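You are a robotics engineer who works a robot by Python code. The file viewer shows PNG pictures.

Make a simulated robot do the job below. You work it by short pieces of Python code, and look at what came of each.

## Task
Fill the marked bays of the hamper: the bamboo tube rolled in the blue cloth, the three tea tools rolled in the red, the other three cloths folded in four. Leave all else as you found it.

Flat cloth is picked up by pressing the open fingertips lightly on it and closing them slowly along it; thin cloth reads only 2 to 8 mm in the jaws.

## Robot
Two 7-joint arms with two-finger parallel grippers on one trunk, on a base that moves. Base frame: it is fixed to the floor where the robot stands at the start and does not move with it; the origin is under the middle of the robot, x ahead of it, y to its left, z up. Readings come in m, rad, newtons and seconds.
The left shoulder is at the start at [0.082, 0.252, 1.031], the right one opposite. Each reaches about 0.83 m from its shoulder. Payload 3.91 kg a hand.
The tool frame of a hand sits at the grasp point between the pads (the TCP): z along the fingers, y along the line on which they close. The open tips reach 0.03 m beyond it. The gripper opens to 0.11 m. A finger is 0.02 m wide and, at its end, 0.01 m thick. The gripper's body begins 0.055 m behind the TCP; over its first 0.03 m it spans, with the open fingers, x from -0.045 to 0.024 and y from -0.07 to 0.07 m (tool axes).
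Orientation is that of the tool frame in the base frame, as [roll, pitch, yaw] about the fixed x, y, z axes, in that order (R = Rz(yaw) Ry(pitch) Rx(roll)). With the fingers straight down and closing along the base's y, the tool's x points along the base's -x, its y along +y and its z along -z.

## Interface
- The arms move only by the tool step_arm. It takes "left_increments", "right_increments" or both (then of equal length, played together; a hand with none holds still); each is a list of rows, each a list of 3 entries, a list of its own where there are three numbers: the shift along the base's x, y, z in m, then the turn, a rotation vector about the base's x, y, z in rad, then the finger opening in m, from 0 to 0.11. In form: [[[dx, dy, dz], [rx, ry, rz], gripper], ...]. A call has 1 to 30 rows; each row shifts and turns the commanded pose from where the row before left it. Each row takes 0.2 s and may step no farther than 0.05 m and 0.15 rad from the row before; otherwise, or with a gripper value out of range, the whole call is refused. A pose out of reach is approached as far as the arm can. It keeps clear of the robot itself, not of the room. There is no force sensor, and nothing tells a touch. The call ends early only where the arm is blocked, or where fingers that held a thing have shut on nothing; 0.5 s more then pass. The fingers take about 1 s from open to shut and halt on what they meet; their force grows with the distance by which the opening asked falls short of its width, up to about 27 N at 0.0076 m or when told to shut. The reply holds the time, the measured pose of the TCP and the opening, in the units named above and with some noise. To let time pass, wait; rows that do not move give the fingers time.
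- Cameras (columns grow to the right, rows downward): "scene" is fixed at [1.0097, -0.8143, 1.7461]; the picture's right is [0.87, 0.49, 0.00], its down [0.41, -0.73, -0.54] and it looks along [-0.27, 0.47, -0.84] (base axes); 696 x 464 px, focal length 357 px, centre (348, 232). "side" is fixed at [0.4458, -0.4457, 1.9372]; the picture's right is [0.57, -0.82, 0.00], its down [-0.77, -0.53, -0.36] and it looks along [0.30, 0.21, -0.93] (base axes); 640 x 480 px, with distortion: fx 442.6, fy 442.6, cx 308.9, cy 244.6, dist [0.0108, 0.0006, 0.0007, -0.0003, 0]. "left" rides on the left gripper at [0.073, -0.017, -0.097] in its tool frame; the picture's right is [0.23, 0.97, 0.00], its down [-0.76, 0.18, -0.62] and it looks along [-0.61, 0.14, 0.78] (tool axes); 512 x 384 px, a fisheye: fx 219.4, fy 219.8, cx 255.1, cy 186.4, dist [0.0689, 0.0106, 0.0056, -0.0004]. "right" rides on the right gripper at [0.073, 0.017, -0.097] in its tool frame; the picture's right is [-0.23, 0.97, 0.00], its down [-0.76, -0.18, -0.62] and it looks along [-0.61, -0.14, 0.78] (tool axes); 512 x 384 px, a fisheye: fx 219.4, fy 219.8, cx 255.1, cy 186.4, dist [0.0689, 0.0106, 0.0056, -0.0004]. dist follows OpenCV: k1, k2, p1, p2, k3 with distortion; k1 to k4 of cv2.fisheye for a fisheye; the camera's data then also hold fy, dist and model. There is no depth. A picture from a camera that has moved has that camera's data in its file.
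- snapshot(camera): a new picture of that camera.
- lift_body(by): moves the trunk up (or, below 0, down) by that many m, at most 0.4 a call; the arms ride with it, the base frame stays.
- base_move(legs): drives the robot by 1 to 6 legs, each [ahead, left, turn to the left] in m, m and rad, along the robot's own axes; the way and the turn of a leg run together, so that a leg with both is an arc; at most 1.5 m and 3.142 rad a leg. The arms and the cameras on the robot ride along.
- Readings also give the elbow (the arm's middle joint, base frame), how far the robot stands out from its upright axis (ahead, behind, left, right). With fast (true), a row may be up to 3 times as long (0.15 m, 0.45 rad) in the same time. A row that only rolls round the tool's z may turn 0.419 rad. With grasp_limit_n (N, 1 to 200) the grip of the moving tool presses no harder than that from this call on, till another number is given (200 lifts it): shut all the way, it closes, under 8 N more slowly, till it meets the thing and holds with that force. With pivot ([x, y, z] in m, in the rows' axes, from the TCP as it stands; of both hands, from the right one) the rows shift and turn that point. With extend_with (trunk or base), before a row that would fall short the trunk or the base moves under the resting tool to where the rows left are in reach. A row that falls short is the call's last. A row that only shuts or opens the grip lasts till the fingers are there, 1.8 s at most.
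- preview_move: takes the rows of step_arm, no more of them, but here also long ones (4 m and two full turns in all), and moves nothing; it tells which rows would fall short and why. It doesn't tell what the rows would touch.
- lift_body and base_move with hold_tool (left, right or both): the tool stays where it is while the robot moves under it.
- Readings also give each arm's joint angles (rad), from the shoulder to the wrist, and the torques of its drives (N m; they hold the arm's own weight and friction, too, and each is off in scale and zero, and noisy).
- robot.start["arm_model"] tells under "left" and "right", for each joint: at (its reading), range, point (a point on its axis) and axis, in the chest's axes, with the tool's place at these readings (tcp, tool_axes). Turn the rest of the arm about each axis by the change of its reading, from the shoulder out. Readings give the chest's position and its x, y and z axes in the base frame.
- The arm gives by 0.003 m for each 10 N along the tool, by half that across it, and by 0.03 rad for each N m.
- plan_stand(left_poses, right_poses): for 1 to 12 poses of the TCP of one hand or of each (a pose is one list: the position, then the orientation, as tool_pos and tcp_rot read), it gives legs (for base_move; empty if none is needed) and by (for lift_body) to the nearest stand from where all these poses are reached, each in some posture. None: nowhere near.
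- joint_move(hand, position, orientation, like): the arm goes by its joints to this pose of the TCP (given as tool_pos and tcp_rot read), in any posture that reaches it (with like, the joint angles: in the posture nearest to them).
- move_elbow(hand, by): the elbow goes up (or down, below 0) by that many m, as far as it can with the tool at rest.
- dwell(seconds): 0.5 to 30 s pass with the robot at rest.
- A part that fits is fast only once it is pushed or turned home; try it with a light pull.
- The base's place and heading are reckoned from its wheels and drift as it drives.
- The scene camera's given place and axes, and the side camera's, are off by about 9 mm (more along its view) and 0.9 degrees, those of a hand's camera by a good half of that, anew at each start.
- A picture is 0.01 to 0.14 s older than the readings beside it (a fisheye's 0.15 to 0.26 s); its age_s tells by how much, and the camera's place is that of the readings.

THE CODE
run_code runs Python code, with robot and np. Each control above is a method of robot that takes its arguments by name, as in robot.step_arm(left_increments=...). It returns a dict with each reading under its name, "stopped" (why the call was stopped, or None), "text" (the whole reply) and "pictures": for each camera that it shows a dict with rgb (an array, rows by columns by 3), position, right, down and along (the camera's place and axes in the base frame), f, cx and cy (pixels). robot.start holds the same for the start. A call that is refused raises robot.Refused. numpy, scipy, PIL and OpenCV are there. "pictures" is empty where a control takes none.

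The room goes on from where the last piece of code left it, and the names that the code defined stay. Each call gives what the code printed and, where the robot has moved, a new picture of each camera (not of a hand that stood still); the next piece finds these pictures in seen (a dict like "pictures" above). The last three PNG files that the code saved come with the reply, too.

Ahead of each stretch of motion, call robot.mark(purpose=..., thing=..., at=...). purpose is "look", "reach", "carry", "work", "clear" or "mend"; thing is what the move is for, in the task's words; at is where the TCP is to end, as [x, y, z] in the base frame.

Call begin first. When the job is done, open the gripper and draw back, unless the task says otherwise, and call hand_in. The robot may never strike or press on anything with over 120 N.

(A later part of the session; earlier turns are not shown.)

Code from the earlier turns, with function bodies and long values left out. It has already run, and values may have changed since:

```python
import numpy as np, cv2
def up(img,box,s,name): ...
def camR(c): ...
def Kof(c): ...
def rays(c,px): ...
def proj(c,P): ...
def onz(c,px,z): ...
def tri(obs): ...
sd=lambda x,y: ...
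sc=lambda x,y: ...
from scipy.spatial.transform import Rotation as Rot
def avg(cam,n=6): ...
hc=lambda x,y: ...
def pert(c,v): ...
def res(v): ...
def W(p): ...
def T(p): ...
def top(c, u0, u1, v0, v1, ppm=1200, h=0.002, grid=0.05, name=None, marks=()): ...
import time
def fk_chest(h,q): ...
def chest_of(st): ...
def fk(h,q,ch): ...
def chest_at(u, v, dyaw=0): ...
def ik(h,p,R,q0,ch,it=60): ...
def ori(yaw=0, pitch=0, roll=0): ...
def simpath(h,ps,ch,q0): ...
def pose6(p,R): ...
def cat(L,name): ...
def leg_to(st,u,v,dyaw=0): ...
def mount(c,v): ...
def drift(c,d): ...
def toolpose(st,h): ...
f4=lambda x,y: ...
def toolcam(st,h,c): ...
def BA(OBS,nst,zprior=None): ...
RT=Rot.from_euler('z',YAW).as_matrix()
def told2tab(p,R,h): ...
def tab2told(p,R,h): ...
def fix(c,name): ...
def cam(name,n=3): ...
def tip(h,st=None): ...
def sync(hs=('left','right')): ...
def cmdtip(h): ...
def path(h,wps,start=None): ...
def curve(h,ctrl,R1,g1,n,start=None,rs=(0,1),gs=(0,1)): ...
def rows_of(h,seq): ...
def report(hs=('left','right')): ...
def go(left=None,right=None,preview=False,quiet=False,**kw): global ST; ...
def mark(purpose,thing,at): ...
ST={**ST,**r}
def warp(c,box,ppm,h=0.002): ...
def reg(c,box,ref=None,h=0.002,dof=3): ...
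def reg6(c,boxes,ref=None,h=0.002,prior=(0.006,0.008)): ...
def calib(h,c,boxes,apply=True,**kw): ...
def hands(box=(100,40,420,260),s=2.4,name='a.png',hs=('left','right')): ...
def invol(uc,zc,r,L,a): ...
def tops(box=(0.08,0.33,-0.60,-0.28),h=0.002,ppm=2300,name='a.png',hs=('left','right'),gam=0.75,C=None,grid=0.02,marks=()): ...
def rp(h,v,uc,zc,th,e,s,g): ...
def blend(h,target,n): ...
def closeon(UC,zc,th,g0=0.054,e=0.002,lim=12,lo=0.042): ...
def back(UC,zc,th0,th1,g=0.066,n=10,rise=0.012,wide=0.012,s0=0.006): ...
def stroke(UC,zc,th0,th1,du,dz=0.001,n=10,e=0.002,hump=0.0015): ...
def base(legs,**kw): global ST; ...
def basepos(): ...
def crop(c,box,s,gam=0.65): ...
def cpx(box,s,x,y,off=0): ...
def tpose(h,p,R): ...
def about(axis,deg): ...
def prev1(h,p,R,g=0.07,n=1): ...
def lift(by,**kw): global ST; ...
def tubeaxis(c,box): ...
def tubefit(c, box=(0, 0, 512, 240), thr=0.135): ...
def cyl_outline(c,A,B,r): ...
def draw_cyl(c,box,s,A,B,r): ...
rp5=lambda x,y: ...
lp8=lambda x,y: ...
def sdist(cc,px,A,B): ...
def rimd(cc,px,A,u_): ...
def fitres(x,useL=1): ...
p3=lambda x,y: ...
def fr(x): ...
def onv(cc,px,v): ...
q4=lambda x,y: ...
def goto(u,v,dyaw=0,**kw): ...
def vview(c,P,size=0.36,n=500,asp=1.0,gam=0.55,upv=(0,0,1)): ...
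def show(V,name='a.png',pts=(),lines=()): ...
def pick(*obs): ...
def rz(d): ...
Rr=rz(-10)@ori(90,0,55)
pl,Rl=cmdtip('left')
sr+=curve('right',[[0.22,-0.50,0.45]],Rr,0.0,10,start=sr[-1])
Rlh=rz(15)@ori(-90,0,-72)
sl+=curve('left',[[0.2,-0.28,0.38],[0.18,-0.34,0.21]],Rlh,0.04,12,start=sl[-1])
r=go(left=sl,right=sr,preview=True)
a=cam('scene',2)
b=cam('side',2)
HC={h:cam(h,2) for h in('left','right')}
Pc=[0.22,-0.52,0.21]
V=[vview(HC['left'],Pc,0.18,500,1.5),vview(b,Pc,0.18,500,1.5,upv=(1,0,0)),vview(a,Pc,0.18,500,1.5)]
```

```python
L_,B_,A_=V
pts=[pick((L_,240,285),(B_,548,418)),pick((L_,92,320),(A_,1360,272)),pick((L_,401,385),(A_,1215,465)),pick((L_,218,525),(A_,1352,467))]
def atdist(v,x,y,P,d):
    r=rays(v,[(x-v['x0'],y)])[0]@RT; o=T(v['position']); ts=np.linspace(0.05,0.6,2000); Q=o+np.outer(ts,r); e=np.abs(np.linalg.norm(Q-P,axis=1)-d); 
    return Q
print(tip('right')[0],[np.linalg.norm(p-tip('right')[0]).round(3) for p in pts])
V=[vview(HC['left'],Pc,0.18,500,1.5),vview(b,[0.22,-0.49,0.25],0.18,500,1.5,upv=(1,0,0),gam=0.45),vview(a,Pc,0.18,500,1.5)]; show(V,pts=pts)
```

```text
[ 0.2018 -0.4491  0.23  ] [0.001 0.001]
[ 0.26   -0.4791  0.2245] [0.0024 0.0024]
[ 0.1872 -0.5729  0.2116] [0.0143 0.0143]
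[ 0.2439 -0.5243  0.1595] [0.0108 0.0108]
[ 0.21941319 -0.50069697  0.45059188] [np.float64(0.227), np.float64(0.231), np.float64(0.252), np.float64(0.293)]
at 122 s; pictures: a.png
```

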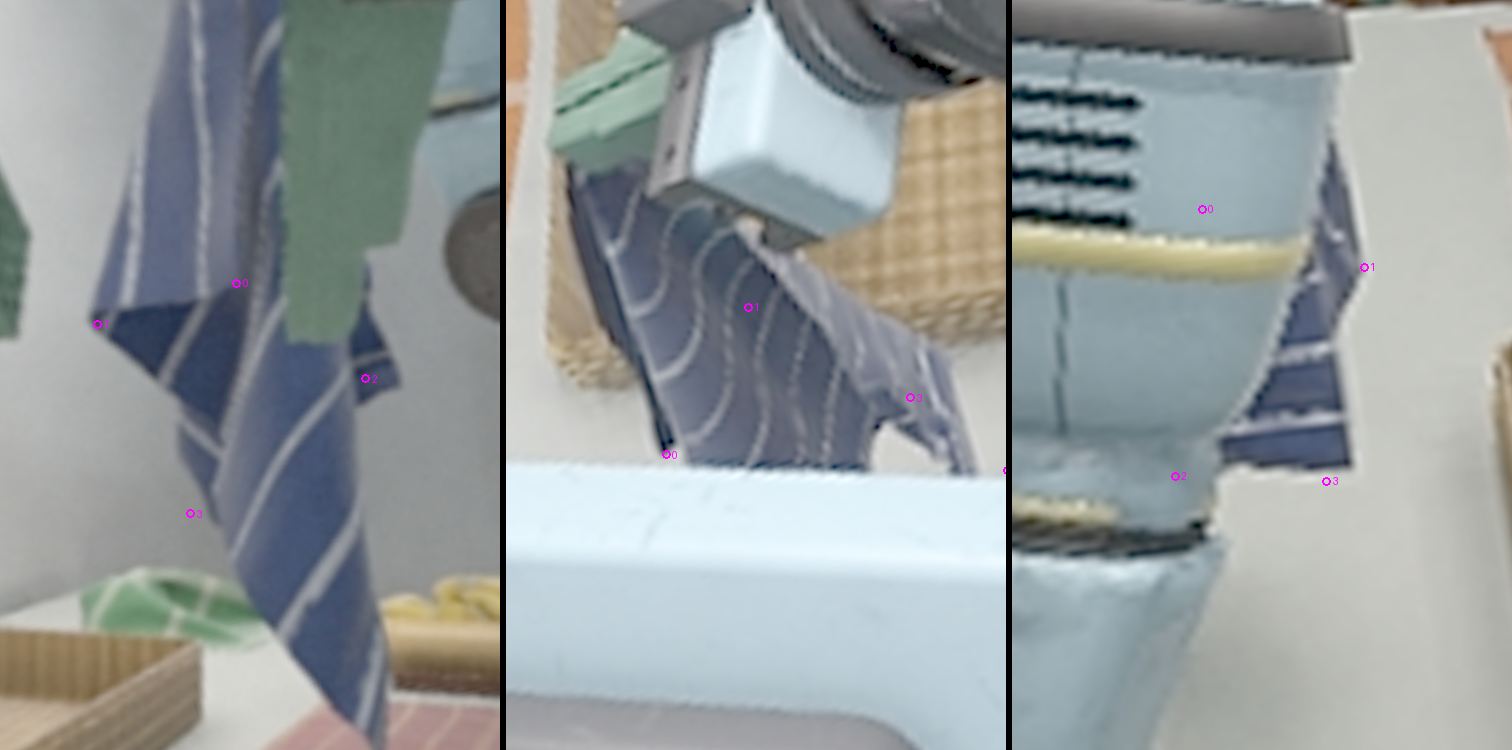

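```python
pr,Rr=cmdtip('right'); pr2=np.array([0.28,-0.49,0.45])
Cc=pr2+rz(-30)@(pts[0]-pr); Rlh=rz(33)@ori(-90,0,-80)
sr=curve('right',[pr2],rz(-30)@Rr,0.0,12)
sl=curve('left',[Cc-0.05*Rlh[:,2]+[0,0,0.008]],Rlh,0.026,12)
r=go(left=sl,right=sr,preview=True)
def three(h,P,size=0.12,pts=(),oth=None):
    global V,HC,a,b
    a=cam('scene',2); b=cam('side',2); HC={k:cam(k,2) for k in('left','right')}
    p,R=tip(h); g=ST[h+'_opening']; ft=[p+R@np.array([x,y*(g/2+0.002),0]) for x in(-.01,.01) for y in(-1,1)]
    V=[vview(HC[h],P,size,500,1.3),vview(b,P,size*1.3,500,1.3,upv=(1,0,0),gam=0.45),vview(a,P,size*1.3,500,1.3,gam=0.45) if oth is None else vview(HC[oth],P,size,500,1.3,upv=(0,1,0))]
    show(V,pts=list(pts)+ft)
if 'every row' in r['text']:
    go(left=sl,right=sr); time.sleep(2.5); three('left',Cc,pts=[Cc])
```

```text
left rows 12 max step 0.011 0.029
right rows 12 max step 0.006 0.044
every row is in reach
STOPPED stopped in row 8 (left hand): the arm was blocked; the commanded pose is now the measured one
left tip [ 0.2205 -0.3635  0.2253] err [-42.3  32.  -21.4] rot err [ 4.   2.  -8.9] open 0.0304 q [ 1.25  0.82 -0.21  2.22  1.64 -1.06 -0.19] tau [12.58, 7.26, 6.64, 1.68, 0.07, 0.91, -0.15]
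right tip [ 0.2489 -0.494   0.4504] err [-31.1  -4.    0.4] rot err [-0.2 -0.  15.3] open 0.0018 q [ 2.41  0.33 -0.76  1.51  1.63 -1.52  0.18] tau [15.91, 0.18, 5.73, -0.5, -0.1, 0.79, -0.01]
Traceback (most recent call last):
  File "code75", line 14, in <module>
    go(left=sl,right=sr); time.sleep(2.5); three('left',Cc,pts=[Cc])
    ~~^^^^^^^^^^^^^^^^^^
  File "code14", line 83, in go
    print('STOPPED',r['stopped']); report(list(RW)); sync(list(RW)); raise RuntimeError('stopped')
                                                                     ^^^^^^^^^^^^^^^^^^^^^^^^^^^^^
RuntimeError: stopped
at 125 s; pictures: scene, right, left, side
```

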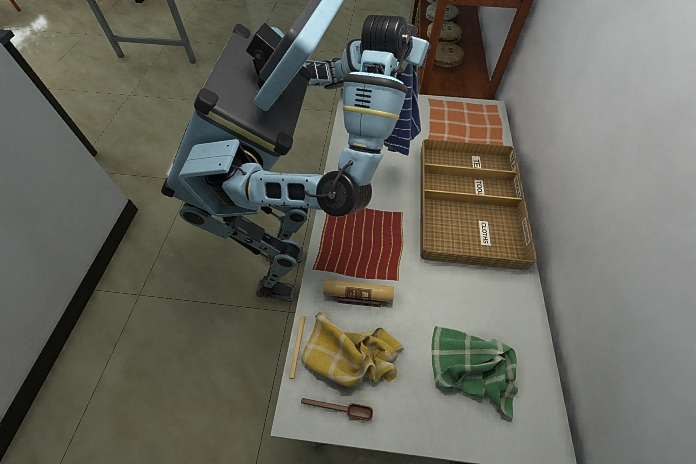

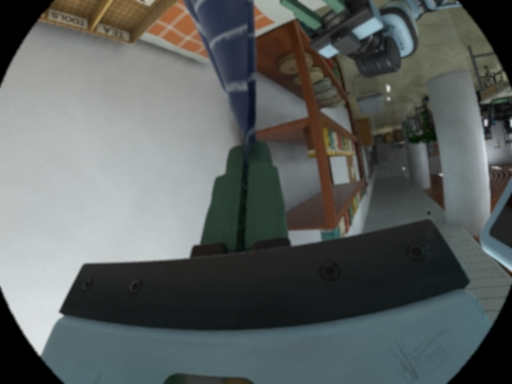

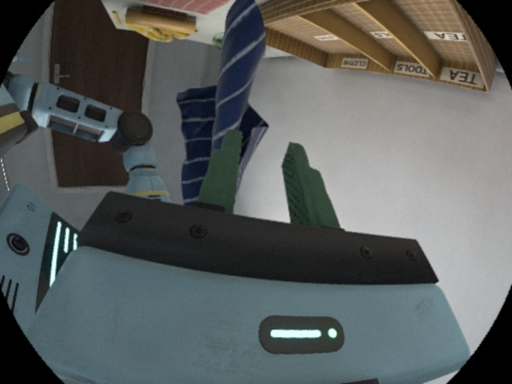

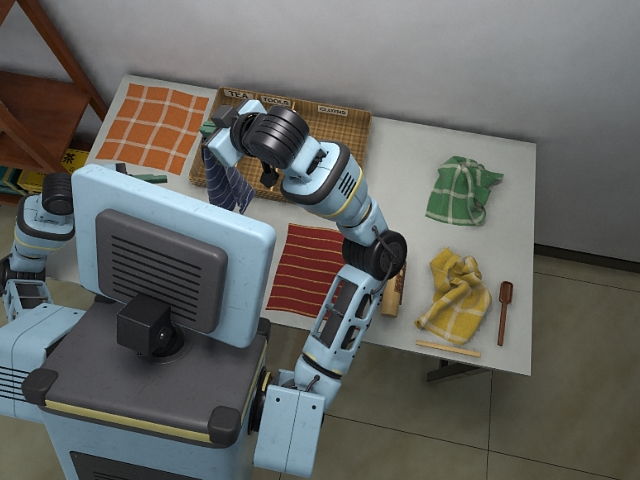

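```python
print('elbows',T(ST['left_elbow']).round(3),T(ST['right_elbow']).round(3))
for h in('left','right'):
    p,R,pts_,axs=fk(h,ST[h+'_joint angles'],chest_of(ST)); print(h,T(pts_).round(3).tolist(),(axs[3]@RT).round(2))
b=cam('side',2); a=cam('scene',2); HC={k:cam(k,2) for k in('left','right')}
cat([crop(b,(0,150,160,340),4.5,0.7),crop(HC['right'],(280,0,512,150),3.4,0.6)],'a.png')
```

```text
elbows [-0.032 -0.003  0.068] [ 0.115 -0.833  0.333]
left [[-0.195, -0.314, 0.233], [-0.196, -0.244, 0.233], [-0.155, -0.17, 0.179], [-0.033, -0.003, 0.068], [0.036, -0.043, 0.133], [0.127, -0.159, 0.281], [0.15, -0.207, 0.267]] [ 0.28 -0.66 -0.69]
right [[-0.192, -0.678, 0.233], [-0.192, -0.748, 0.233], [-0.1, -0.779, 0.256], [0.115, -0.833, 0.333], [0.151, -0.781, 0.415], [0.169, -0.649, 0.575], [0.187, -0.608, 0.544]] [-0.39 -0.69  0.61]
at 128 s; pictures: a.png
```

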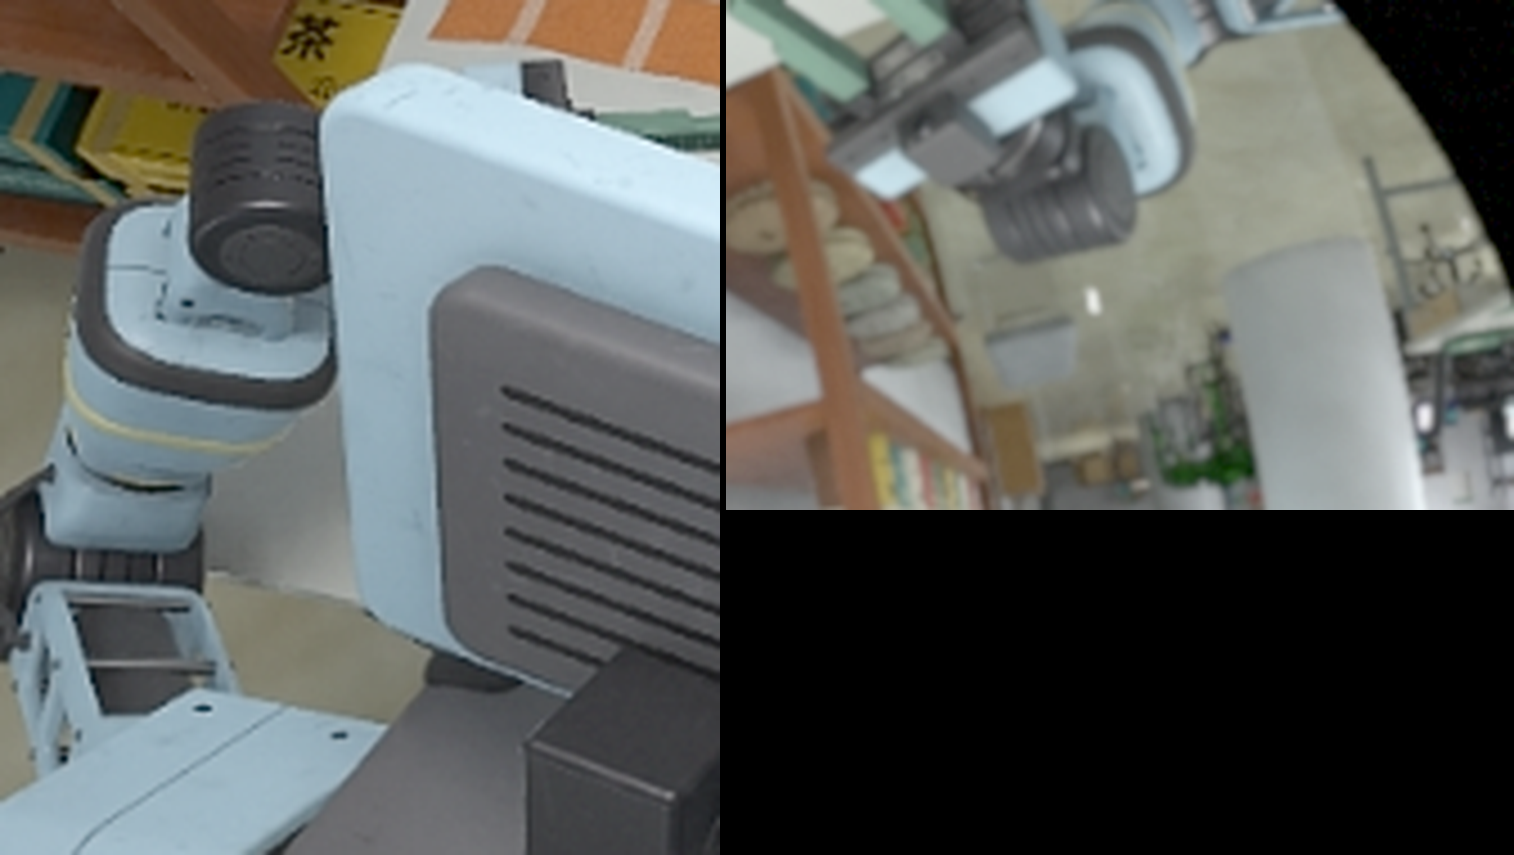

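```python
def elbow(h,by):
    global ST
    r=robot.move_elbow(hand=h,by=by); ST={**ST,**r}; print(r['text'].split('clock:')[0].strip(),r['stopped'],T(ST[h+'_elbow']).round(3),np.round(ST[h+'_joint angles'],2))
def elbows(sq):
    for h,s in sq.items():
        if not s: continue
        q=np.array(ST[h+'_joint angles']); ch=chest_of(ST); lo=None
        for (p_,R_,g_) in rows_of(h,s)[1]:
            q,e,pp=ik(h,p_,R_,q,ch,25); el=T(pp[3])
            if lo is None or el[2]<lo[2]: lo=el
        print(h,'lowest elbow (model)',lo.round(2),'end elbow',el.round(2),'end q',q.round(2),'ik err %.3f'%e)
_report=report
def report(hs=('left','right')):
    for h in hs:
        p,R=tip(h); pc,Rc=cmdtip(h)
        print(h,'tip',p.round(4),'err',((p-pc)*1000).round(1),'rot',np.degrees(Rot.from_matrix(R@Rc.T).as_rotvec()).round(1),'open',ST[h+'_opening'],'q',np.round(ST[h+'_joint angles'],2),'tau',ST[h+'_joint torques'][:6],'elbow',T(ST[h+'_elbow']).round(2))
mark('mend','blue cloth, second corner',Cc)
elbow('left',0.14)
pr,Rr_=cmdtip('right')
sr=curve('right',[pr2],rz(-30)@Rr,0.0,8)
sl=curve('left',[Cc-0.05*Rlh[:,2]+[0,0,0.008]],Rlh,0.026,8)
elbows({'left':sl,'right':sr})
r=go(left=sl,right=sr,preview=True)
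if 'every row' in r['text'] and T(ST['left_elbow'])[2]>0.16:
    go(left=sl,right=sr); time.sleep(2.5); three('left',Cc,pts=[Cc])
```

```text
None [-0.071  0.066  0.205] [ 1.84  1.25 -1.03  2.22  2.01 -0.53 -0.38]
left lowest elbow (model) [-0.07  0.06  0.21] end elbow [-0.03  0.04  0.21] end q [ 1.96  1.11 -1.15  2.21  1.43 -0.43  0.21] ik err 0.000
right lowest elbow (model) [ 0.11 -0.83  0.33] end elbow [ 0.11 -0.82  0.35] end q [ 2.47  0.31 -0.86  1.51  1.45 -1.5   0.41] ik err 0.000
left rows 8 max step 0.009 0.022
right rows 8 max step 0.005 0.033
every row is in reach
clock 132.2 wall 6
left tip [ 0.2624 -0.3957  0.2471] err [-0.5 -0.2  0.4] rot [-0.  0. -0.] open 0.0264 q [ 1.96  1.11 -1.15  2.21  1.42 -0.43  0.22] tau [12.44, 2.37, 9.26, -0.37, -0.17, 0.93] elbow [-0.03  0.04  0.21]
right tip [ 0.2792 -0.4897  0.4501] err [-0.8  0.3  0.1] rot [-0.2 -0.   0.2] open 0.0018 q [ 2.47  0.31 -0.85  1.52  1.45 -1.5   0.41] tau [16.03, 0.38, 6.35, -0.73, -0.27, 0.72] elbow [ 0.11 -0.82  0.35]
at 133 s; pictures: scene, right, left, side, a.png
```

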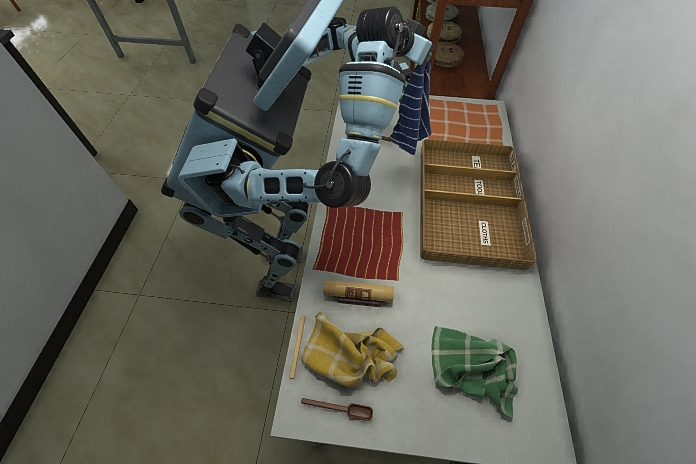

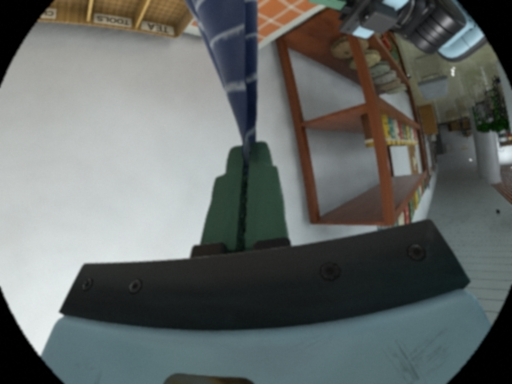

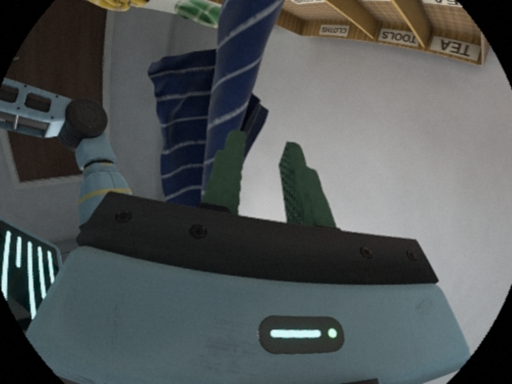

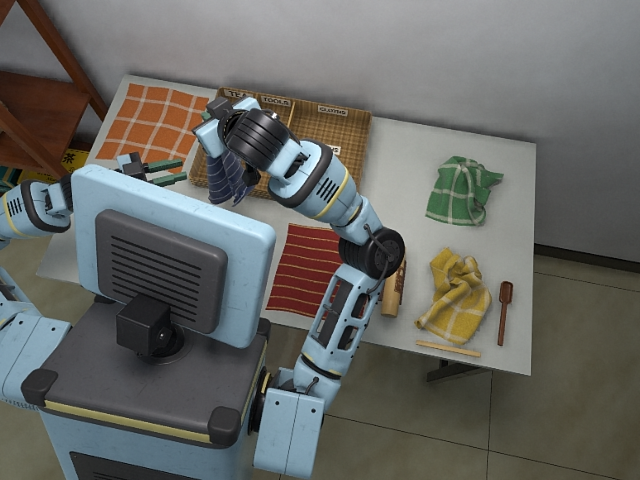

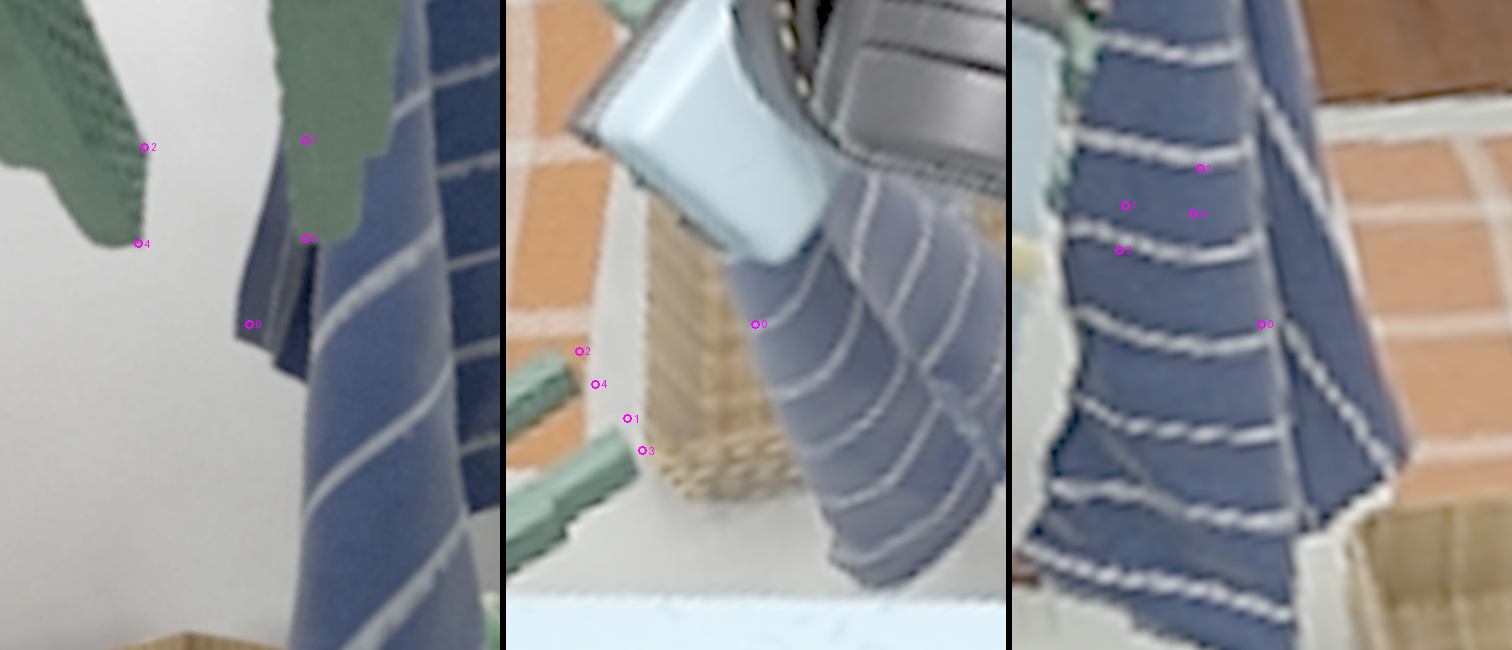

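```python
Pc=[0.28,-0.50,0.22]
V=[vview(HC['left'],Pc,0.22,500,1.6,gam=0.45),vview(b,Pc,0.22,500,1.6,upv=(1,0,0),gam=0.45),vview(a,Pc,0.22,500,1.6,gam=0.45)]; show(V)
```

```text
at 133 s; pictures: a.png
```

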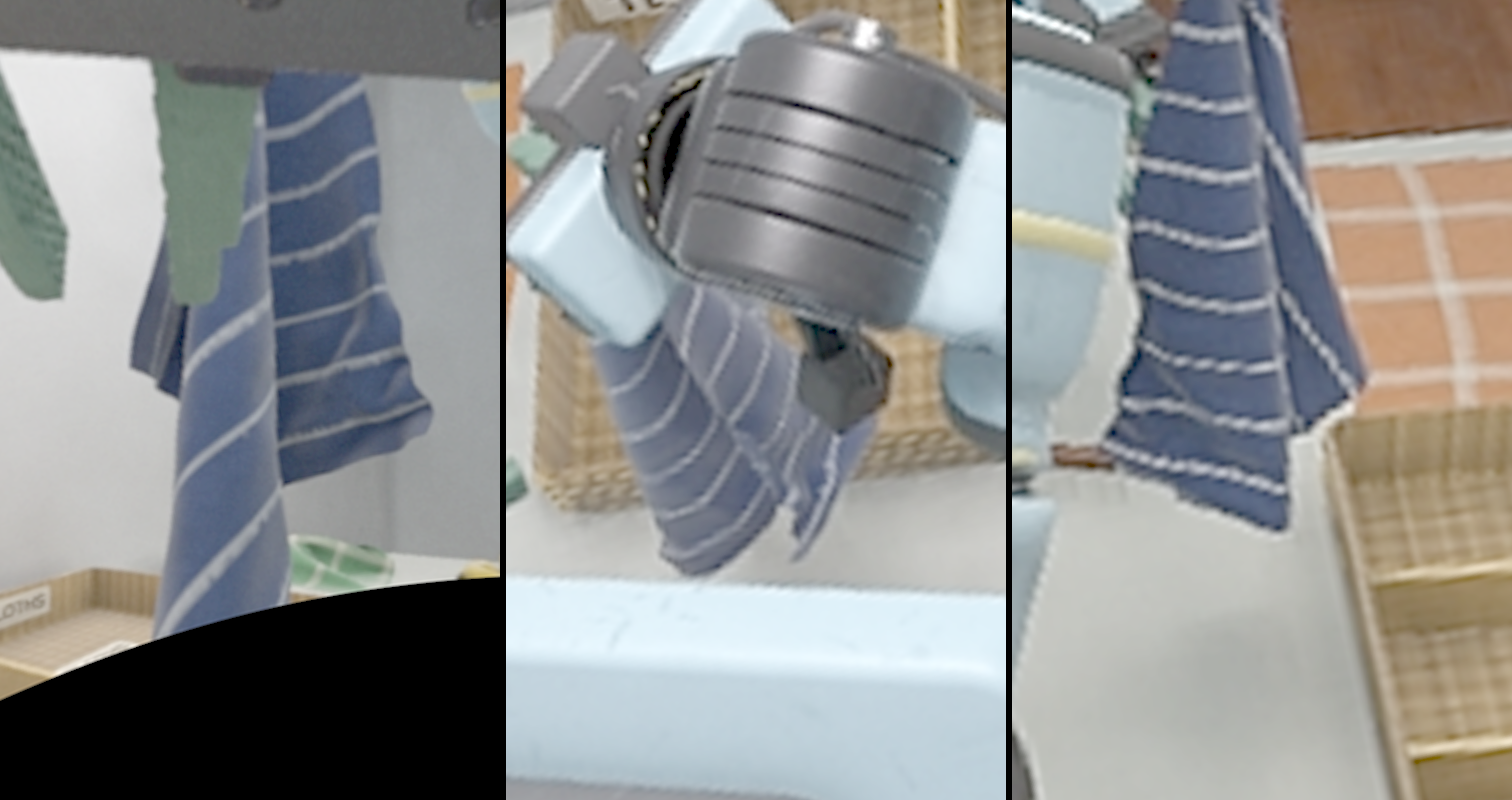

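```python
L_,B_,A_=V
pA=pick((L_,432,410),(B_,797,560),(A_,1103,445)); pA2=pick((L_,385,290),(A_,1137,343)); pA3=pick((B_,835,470),(A_,1180,495))
pr,Rr=cmdtip('right'); print(np.linalg.norm(pA-pr))
show(V,pts=[pA,pA2,pA3])
pr2=np.array([0.37,-0.47,0.46]); rot=-18
Cc=pr2+rz(rot)@(pA-pr); print(Cc)
Rlh=rz(50)@ori(-90,0,-80); print(Rlh[:,2])
sr=curve('right',[pr2],rz(rot)@Rr,0.0,12)
sl=curve('left',[[0.2,-0.40,0.23],Cc-0.05*Rlh[:,2]+[0,0,0.008]],Rlh,0.034,12)
elbows({'left':sl,'right':sr}); r=go(left=sl,right=sr,preview=True)
```

```text
[ 0.2063 -0.5159  0.2139] [0.0007 0.0021 0.0026]
[ 0.224  -0.5113  0.2654] [0.002 0.002]
[ 0.2441 -0.5337  0.2026] [0.0052 0.0052]
0.24870405882959598
[ 0.29185938 -0.47189097  0.22389795]
[ 0.75440651 -0.63302222 -0.17364818]
left lowest elbow (model) [ 0.03 -0.01  0.17] end elbow [ 0.03 -0.01  0.17] end q [ 1.84  0.86 -1.04  2.41  0.58 -0.94  0.99] ik err 0.000
right lowest elbow (model) [ 0.11 -0.82  0.35] end elbow [ 0.11 -0.76  0.38] end q [ 2.57  0.13 -1.    1.16  1.23 -1.46  0.49] ik err 0.000
left rows 12 max step 0.009 0.025
right rows 12 max step 0.010 0.026
every row is in reach
at 133 s; pictures: scene, side, a.png
```

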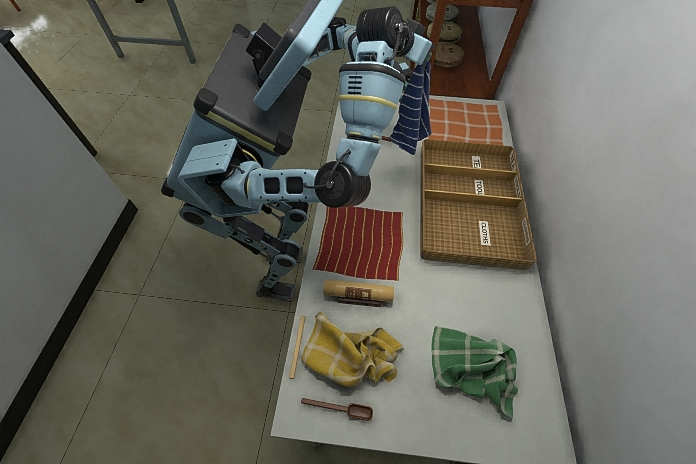

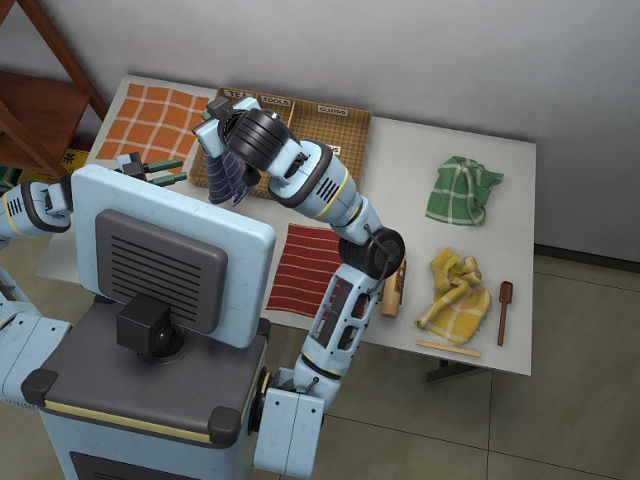

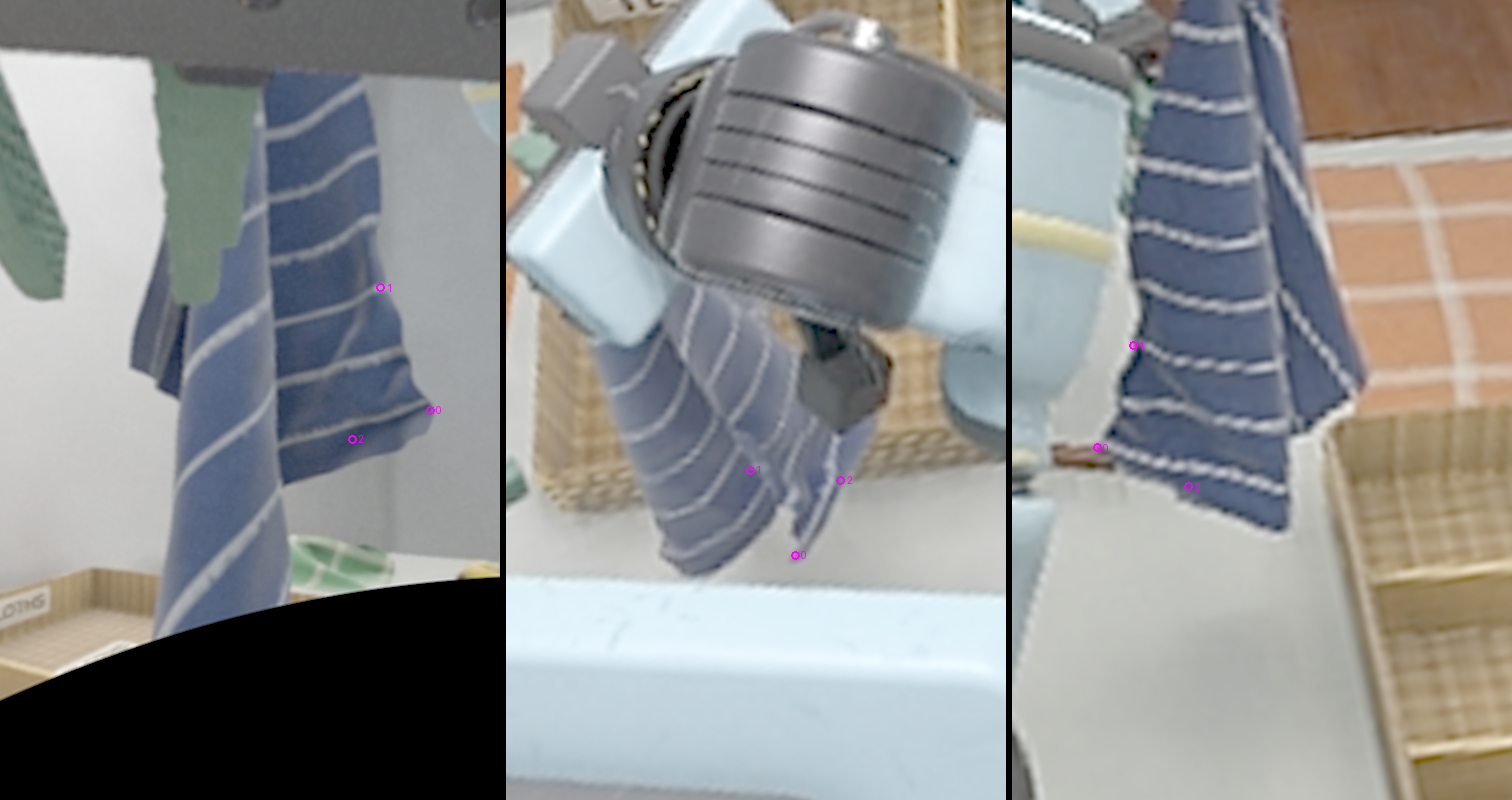

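```python
go(left=sl,right=sr); time.sleep(2.5); three('left',Cc,size=0.15,pts=[Cc])
```

```text
clock 136.1 wall 10
left tip [ 0.2541 -0.44    0.2409] err [-0.1  0.2  0.3] rot [-0.   0.2  0. ] open 0.0323 q [ 1.86  0.86 -1.04  2.41  0.59 -0.94  1.  ] tau [13.58, 2.46, 8.32, -0.24, -0.71, 0.42] elbow [ 0.03 -0.    0.17]
right tip [ 0.3696 -0.4701  0.4598] err [-0.4 -0.1 -0.2] rot [-0. -0. -0.] open 0.0018 q [ 2.57  0.13 -0.98  1.16  1.22 -1.47  0.49] tau [16.83, 1.86, 6.15, 0.19, -0.35, 0.72] elbow [ 0.11 -0.76  0.38]
at 138 s; pictures: scene, right, left, side, a.png
```

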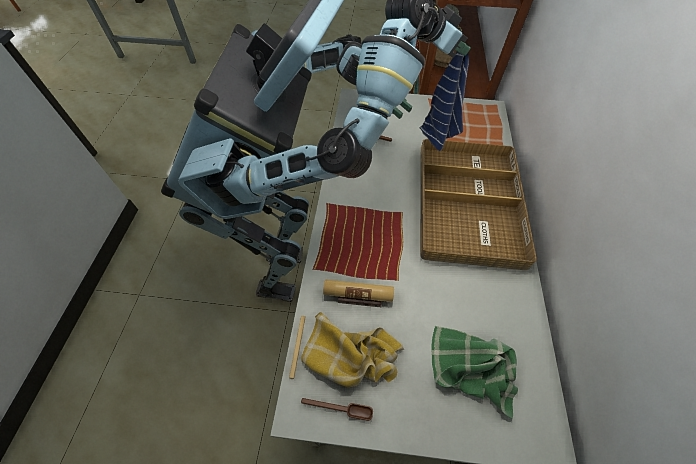

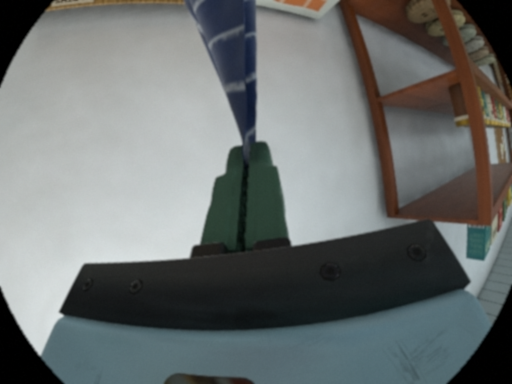

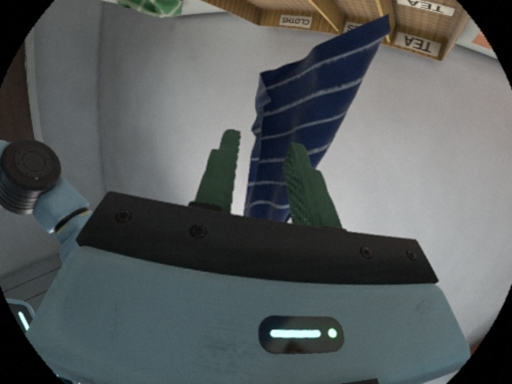

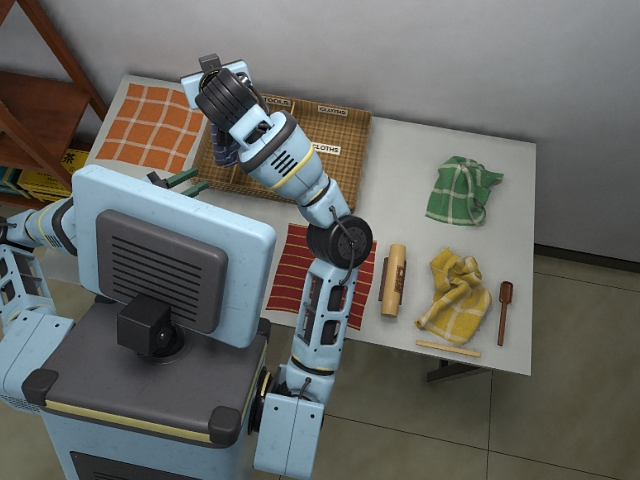

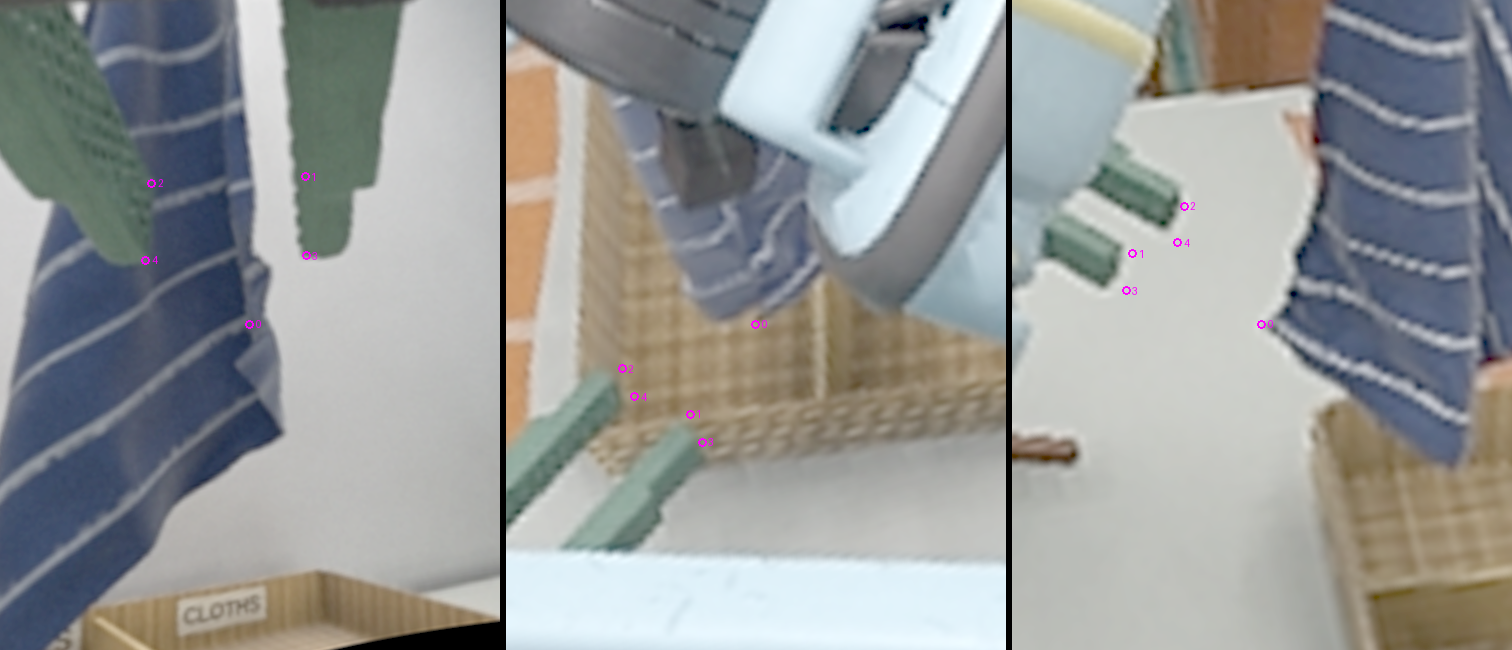

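```python
L_,B_,A_=V
pA=pick((L_,243,345),(A_,1282,332))
zl=Rlh[:,2]; tg=pA+0.022*zl+[0,0,0.006]-0.002*Rlh[:,1]
go(left=path('left',[(tg-0.035*zl,None,None,2),(tg,None,None,3)]))
three('left',Cc,size=0.12)
```

```text
[ 0.2995 -0.4738  0.2194] [0.0011 0.0011]
clock 139.5 wall 4
left tip [ 0.3141 -0.4885  0.2214] err [-0.7  0.7 -0.2] rot [-0.  0.  0.] open 0.0323 q [ 1.85  0.66 -1.12  2.17  0.49 -0.89  0.94] tau [15.73, 0.95, 9.28, 1.46, -0.76, 0.46] elbow [ 0.07 -0.06  0.16]
at 140 s; pictures: scene, left, side, a.png
```

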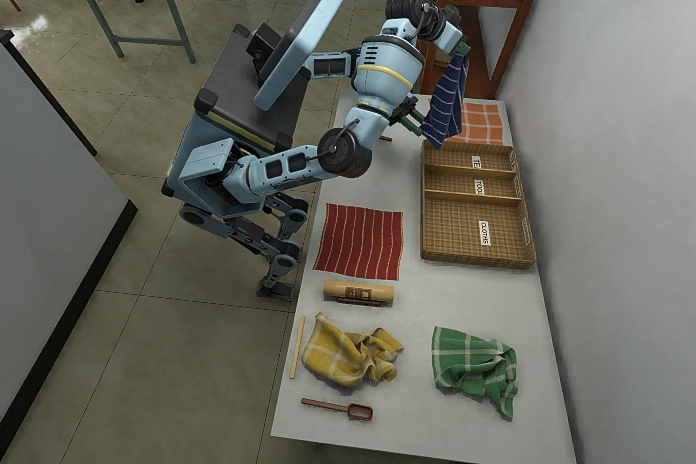

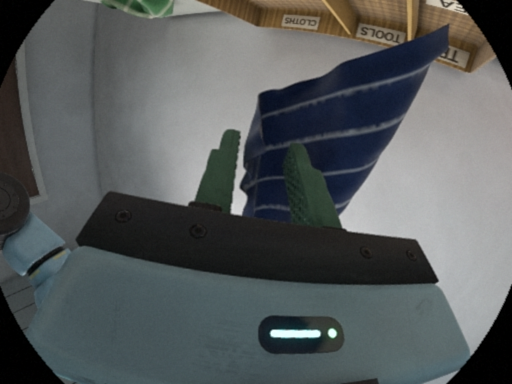

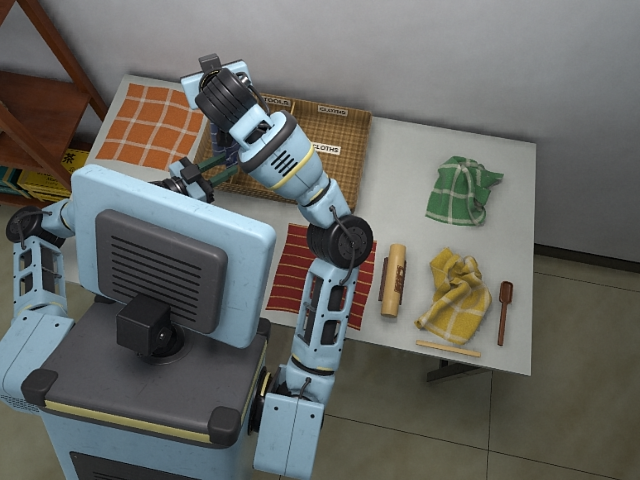

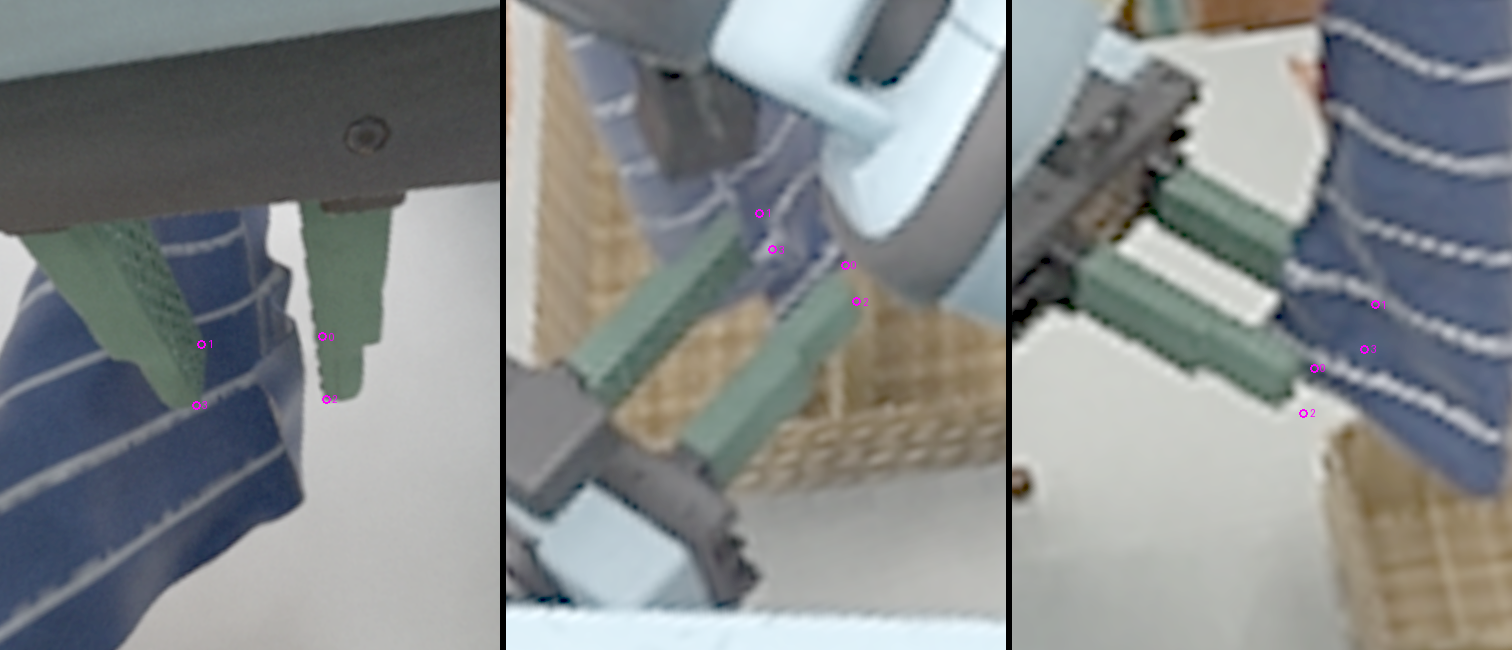

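```python
go(left=path('left',[(None,None,0.0,1)]),grasp_limit_n=200)
sl=curve('left',[[0.27,-0.42,0.27],[0.275,-0.348,0.30]],ori(-90,0,-25),0.0,15)
sr=curve('right',[[0.31,-0.53,0.42],[0.275,-0.572,0.30]],ori(-40,0,25),0.0,15)
print([np.linalg.norm(l[0]-r_[0]).round(3) for l,r_ in zip(sl,sr)])
elbows({'left':sl,'right':sr}); r=go(left=sl,right=sr,preview=True)
```

```text
clock 141.1 wall 3
left tip [ 0.3139 -0.4889  0.2214] err [-0.9  0.3 -0.2] rot [-0.1  0.1 -0. ] open 0.0018 q [ 1.85  0.66 -1.12  2.17  0.49 -0.89  0.95] tau [16.4, 1.97, 9.32, 1.26, -0.62, 0.52] elbow [ 0.07 -0.06  0.16]
[np.float64(0.236), np.float64(0.227), np.float64(0.216), np.float64(0.204), np.float64(0.192), np.float64(0.181), np.float64(0.173), np.float64(0.169), np.float64(0.17), np.float64(0.176), np.float64(0.185), np.float64(0.195), np.float64(0.205), np.float64(0.214), np.float64(0.224)]
left lowest elbow (model) [ 0.07 -0.05  0.18] end elbow [ 0.07 -0.07  0.33] end q [ 2.49  0.61 -1.25  1.35  2.05 -1.78 -0.63] ik err 0.000
right lowest elbow (model) [ 0.13 -0.84  0.29] end elbow [ 0.13 -0.84  0.29] end q [ 2.29  0.35 -0.89  1.33  1.76 -1.92  1.84] ik err 0.000
left rows 15 max step 0.015 0.085
right rows 15 max step 0.018 0.107
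every row is in reach
at 141 s; pictures: scene, left, side
```

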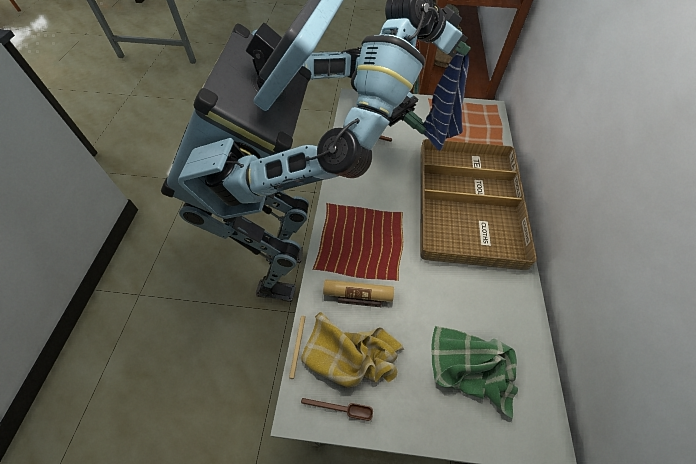

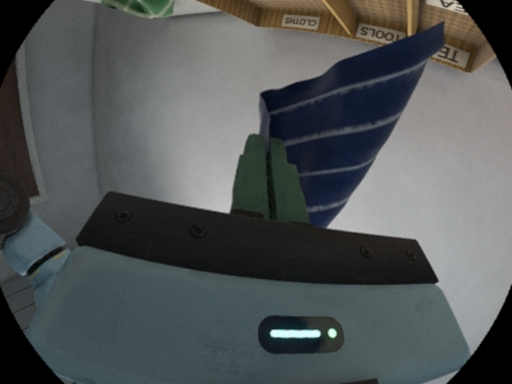

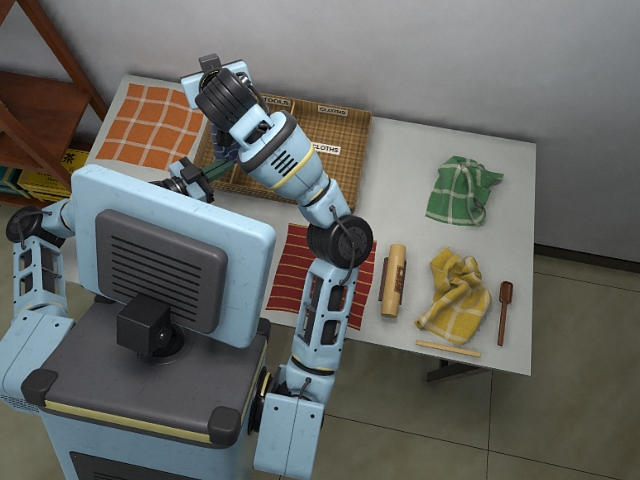

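```python
mark('mend','blue cloth, spread it',[0.275,-0.572,0.30])
go(left=sl,right=sr); time.sleep(2)
a=cam('scene',2); b=cam('side',2); HC={k:cam(k,2) for k in('left','right')}
cat([crop(HC['left'],(130,0,430,240),2.5,0.6),crop(HC['right'],(100,0,400,240),2.5,0.6)],'a.png')
Pc=[0.275,-0.46,0.17]; V=[vview(b,Pc,0.36,600,1,upv=(1,0,0),gam=0.5),vview(a,Pc,0.36,600,1,gam=0.5)]; show(V,'b.png')
```

```text
clock 144.6 wall 15
left tip [ 0.2748 -0.3481  0.3   ] err [-0.2 -0.1 -0. ] rot [ 0.1 -0.2  0.1] open 0.0018 q [ 2.47  0.61 -1.21  1.36  2.02 -1.79 -0.61] tau [18.88, 0.23, 8.17, -0.21, 0.07, 0.35] elbow [ 0.07 -0.07  0.33]
right tip [ 0.2745 -0.5723  0.2999] err [-0.5 -0.3 -0.1] rot [-0.1  0.1 -0.1] open 0.0018 q [ 2.39  0.41 -1.08  1.34  1.89 -1.8   1.81] tau [18.48, -0.77, 6.66, -0.06, 0.14, 0.34] elbow [ 0.11 -0.85  0.32]
at 146 s; pictures: scene, right, left, side, a.png, b.png
```

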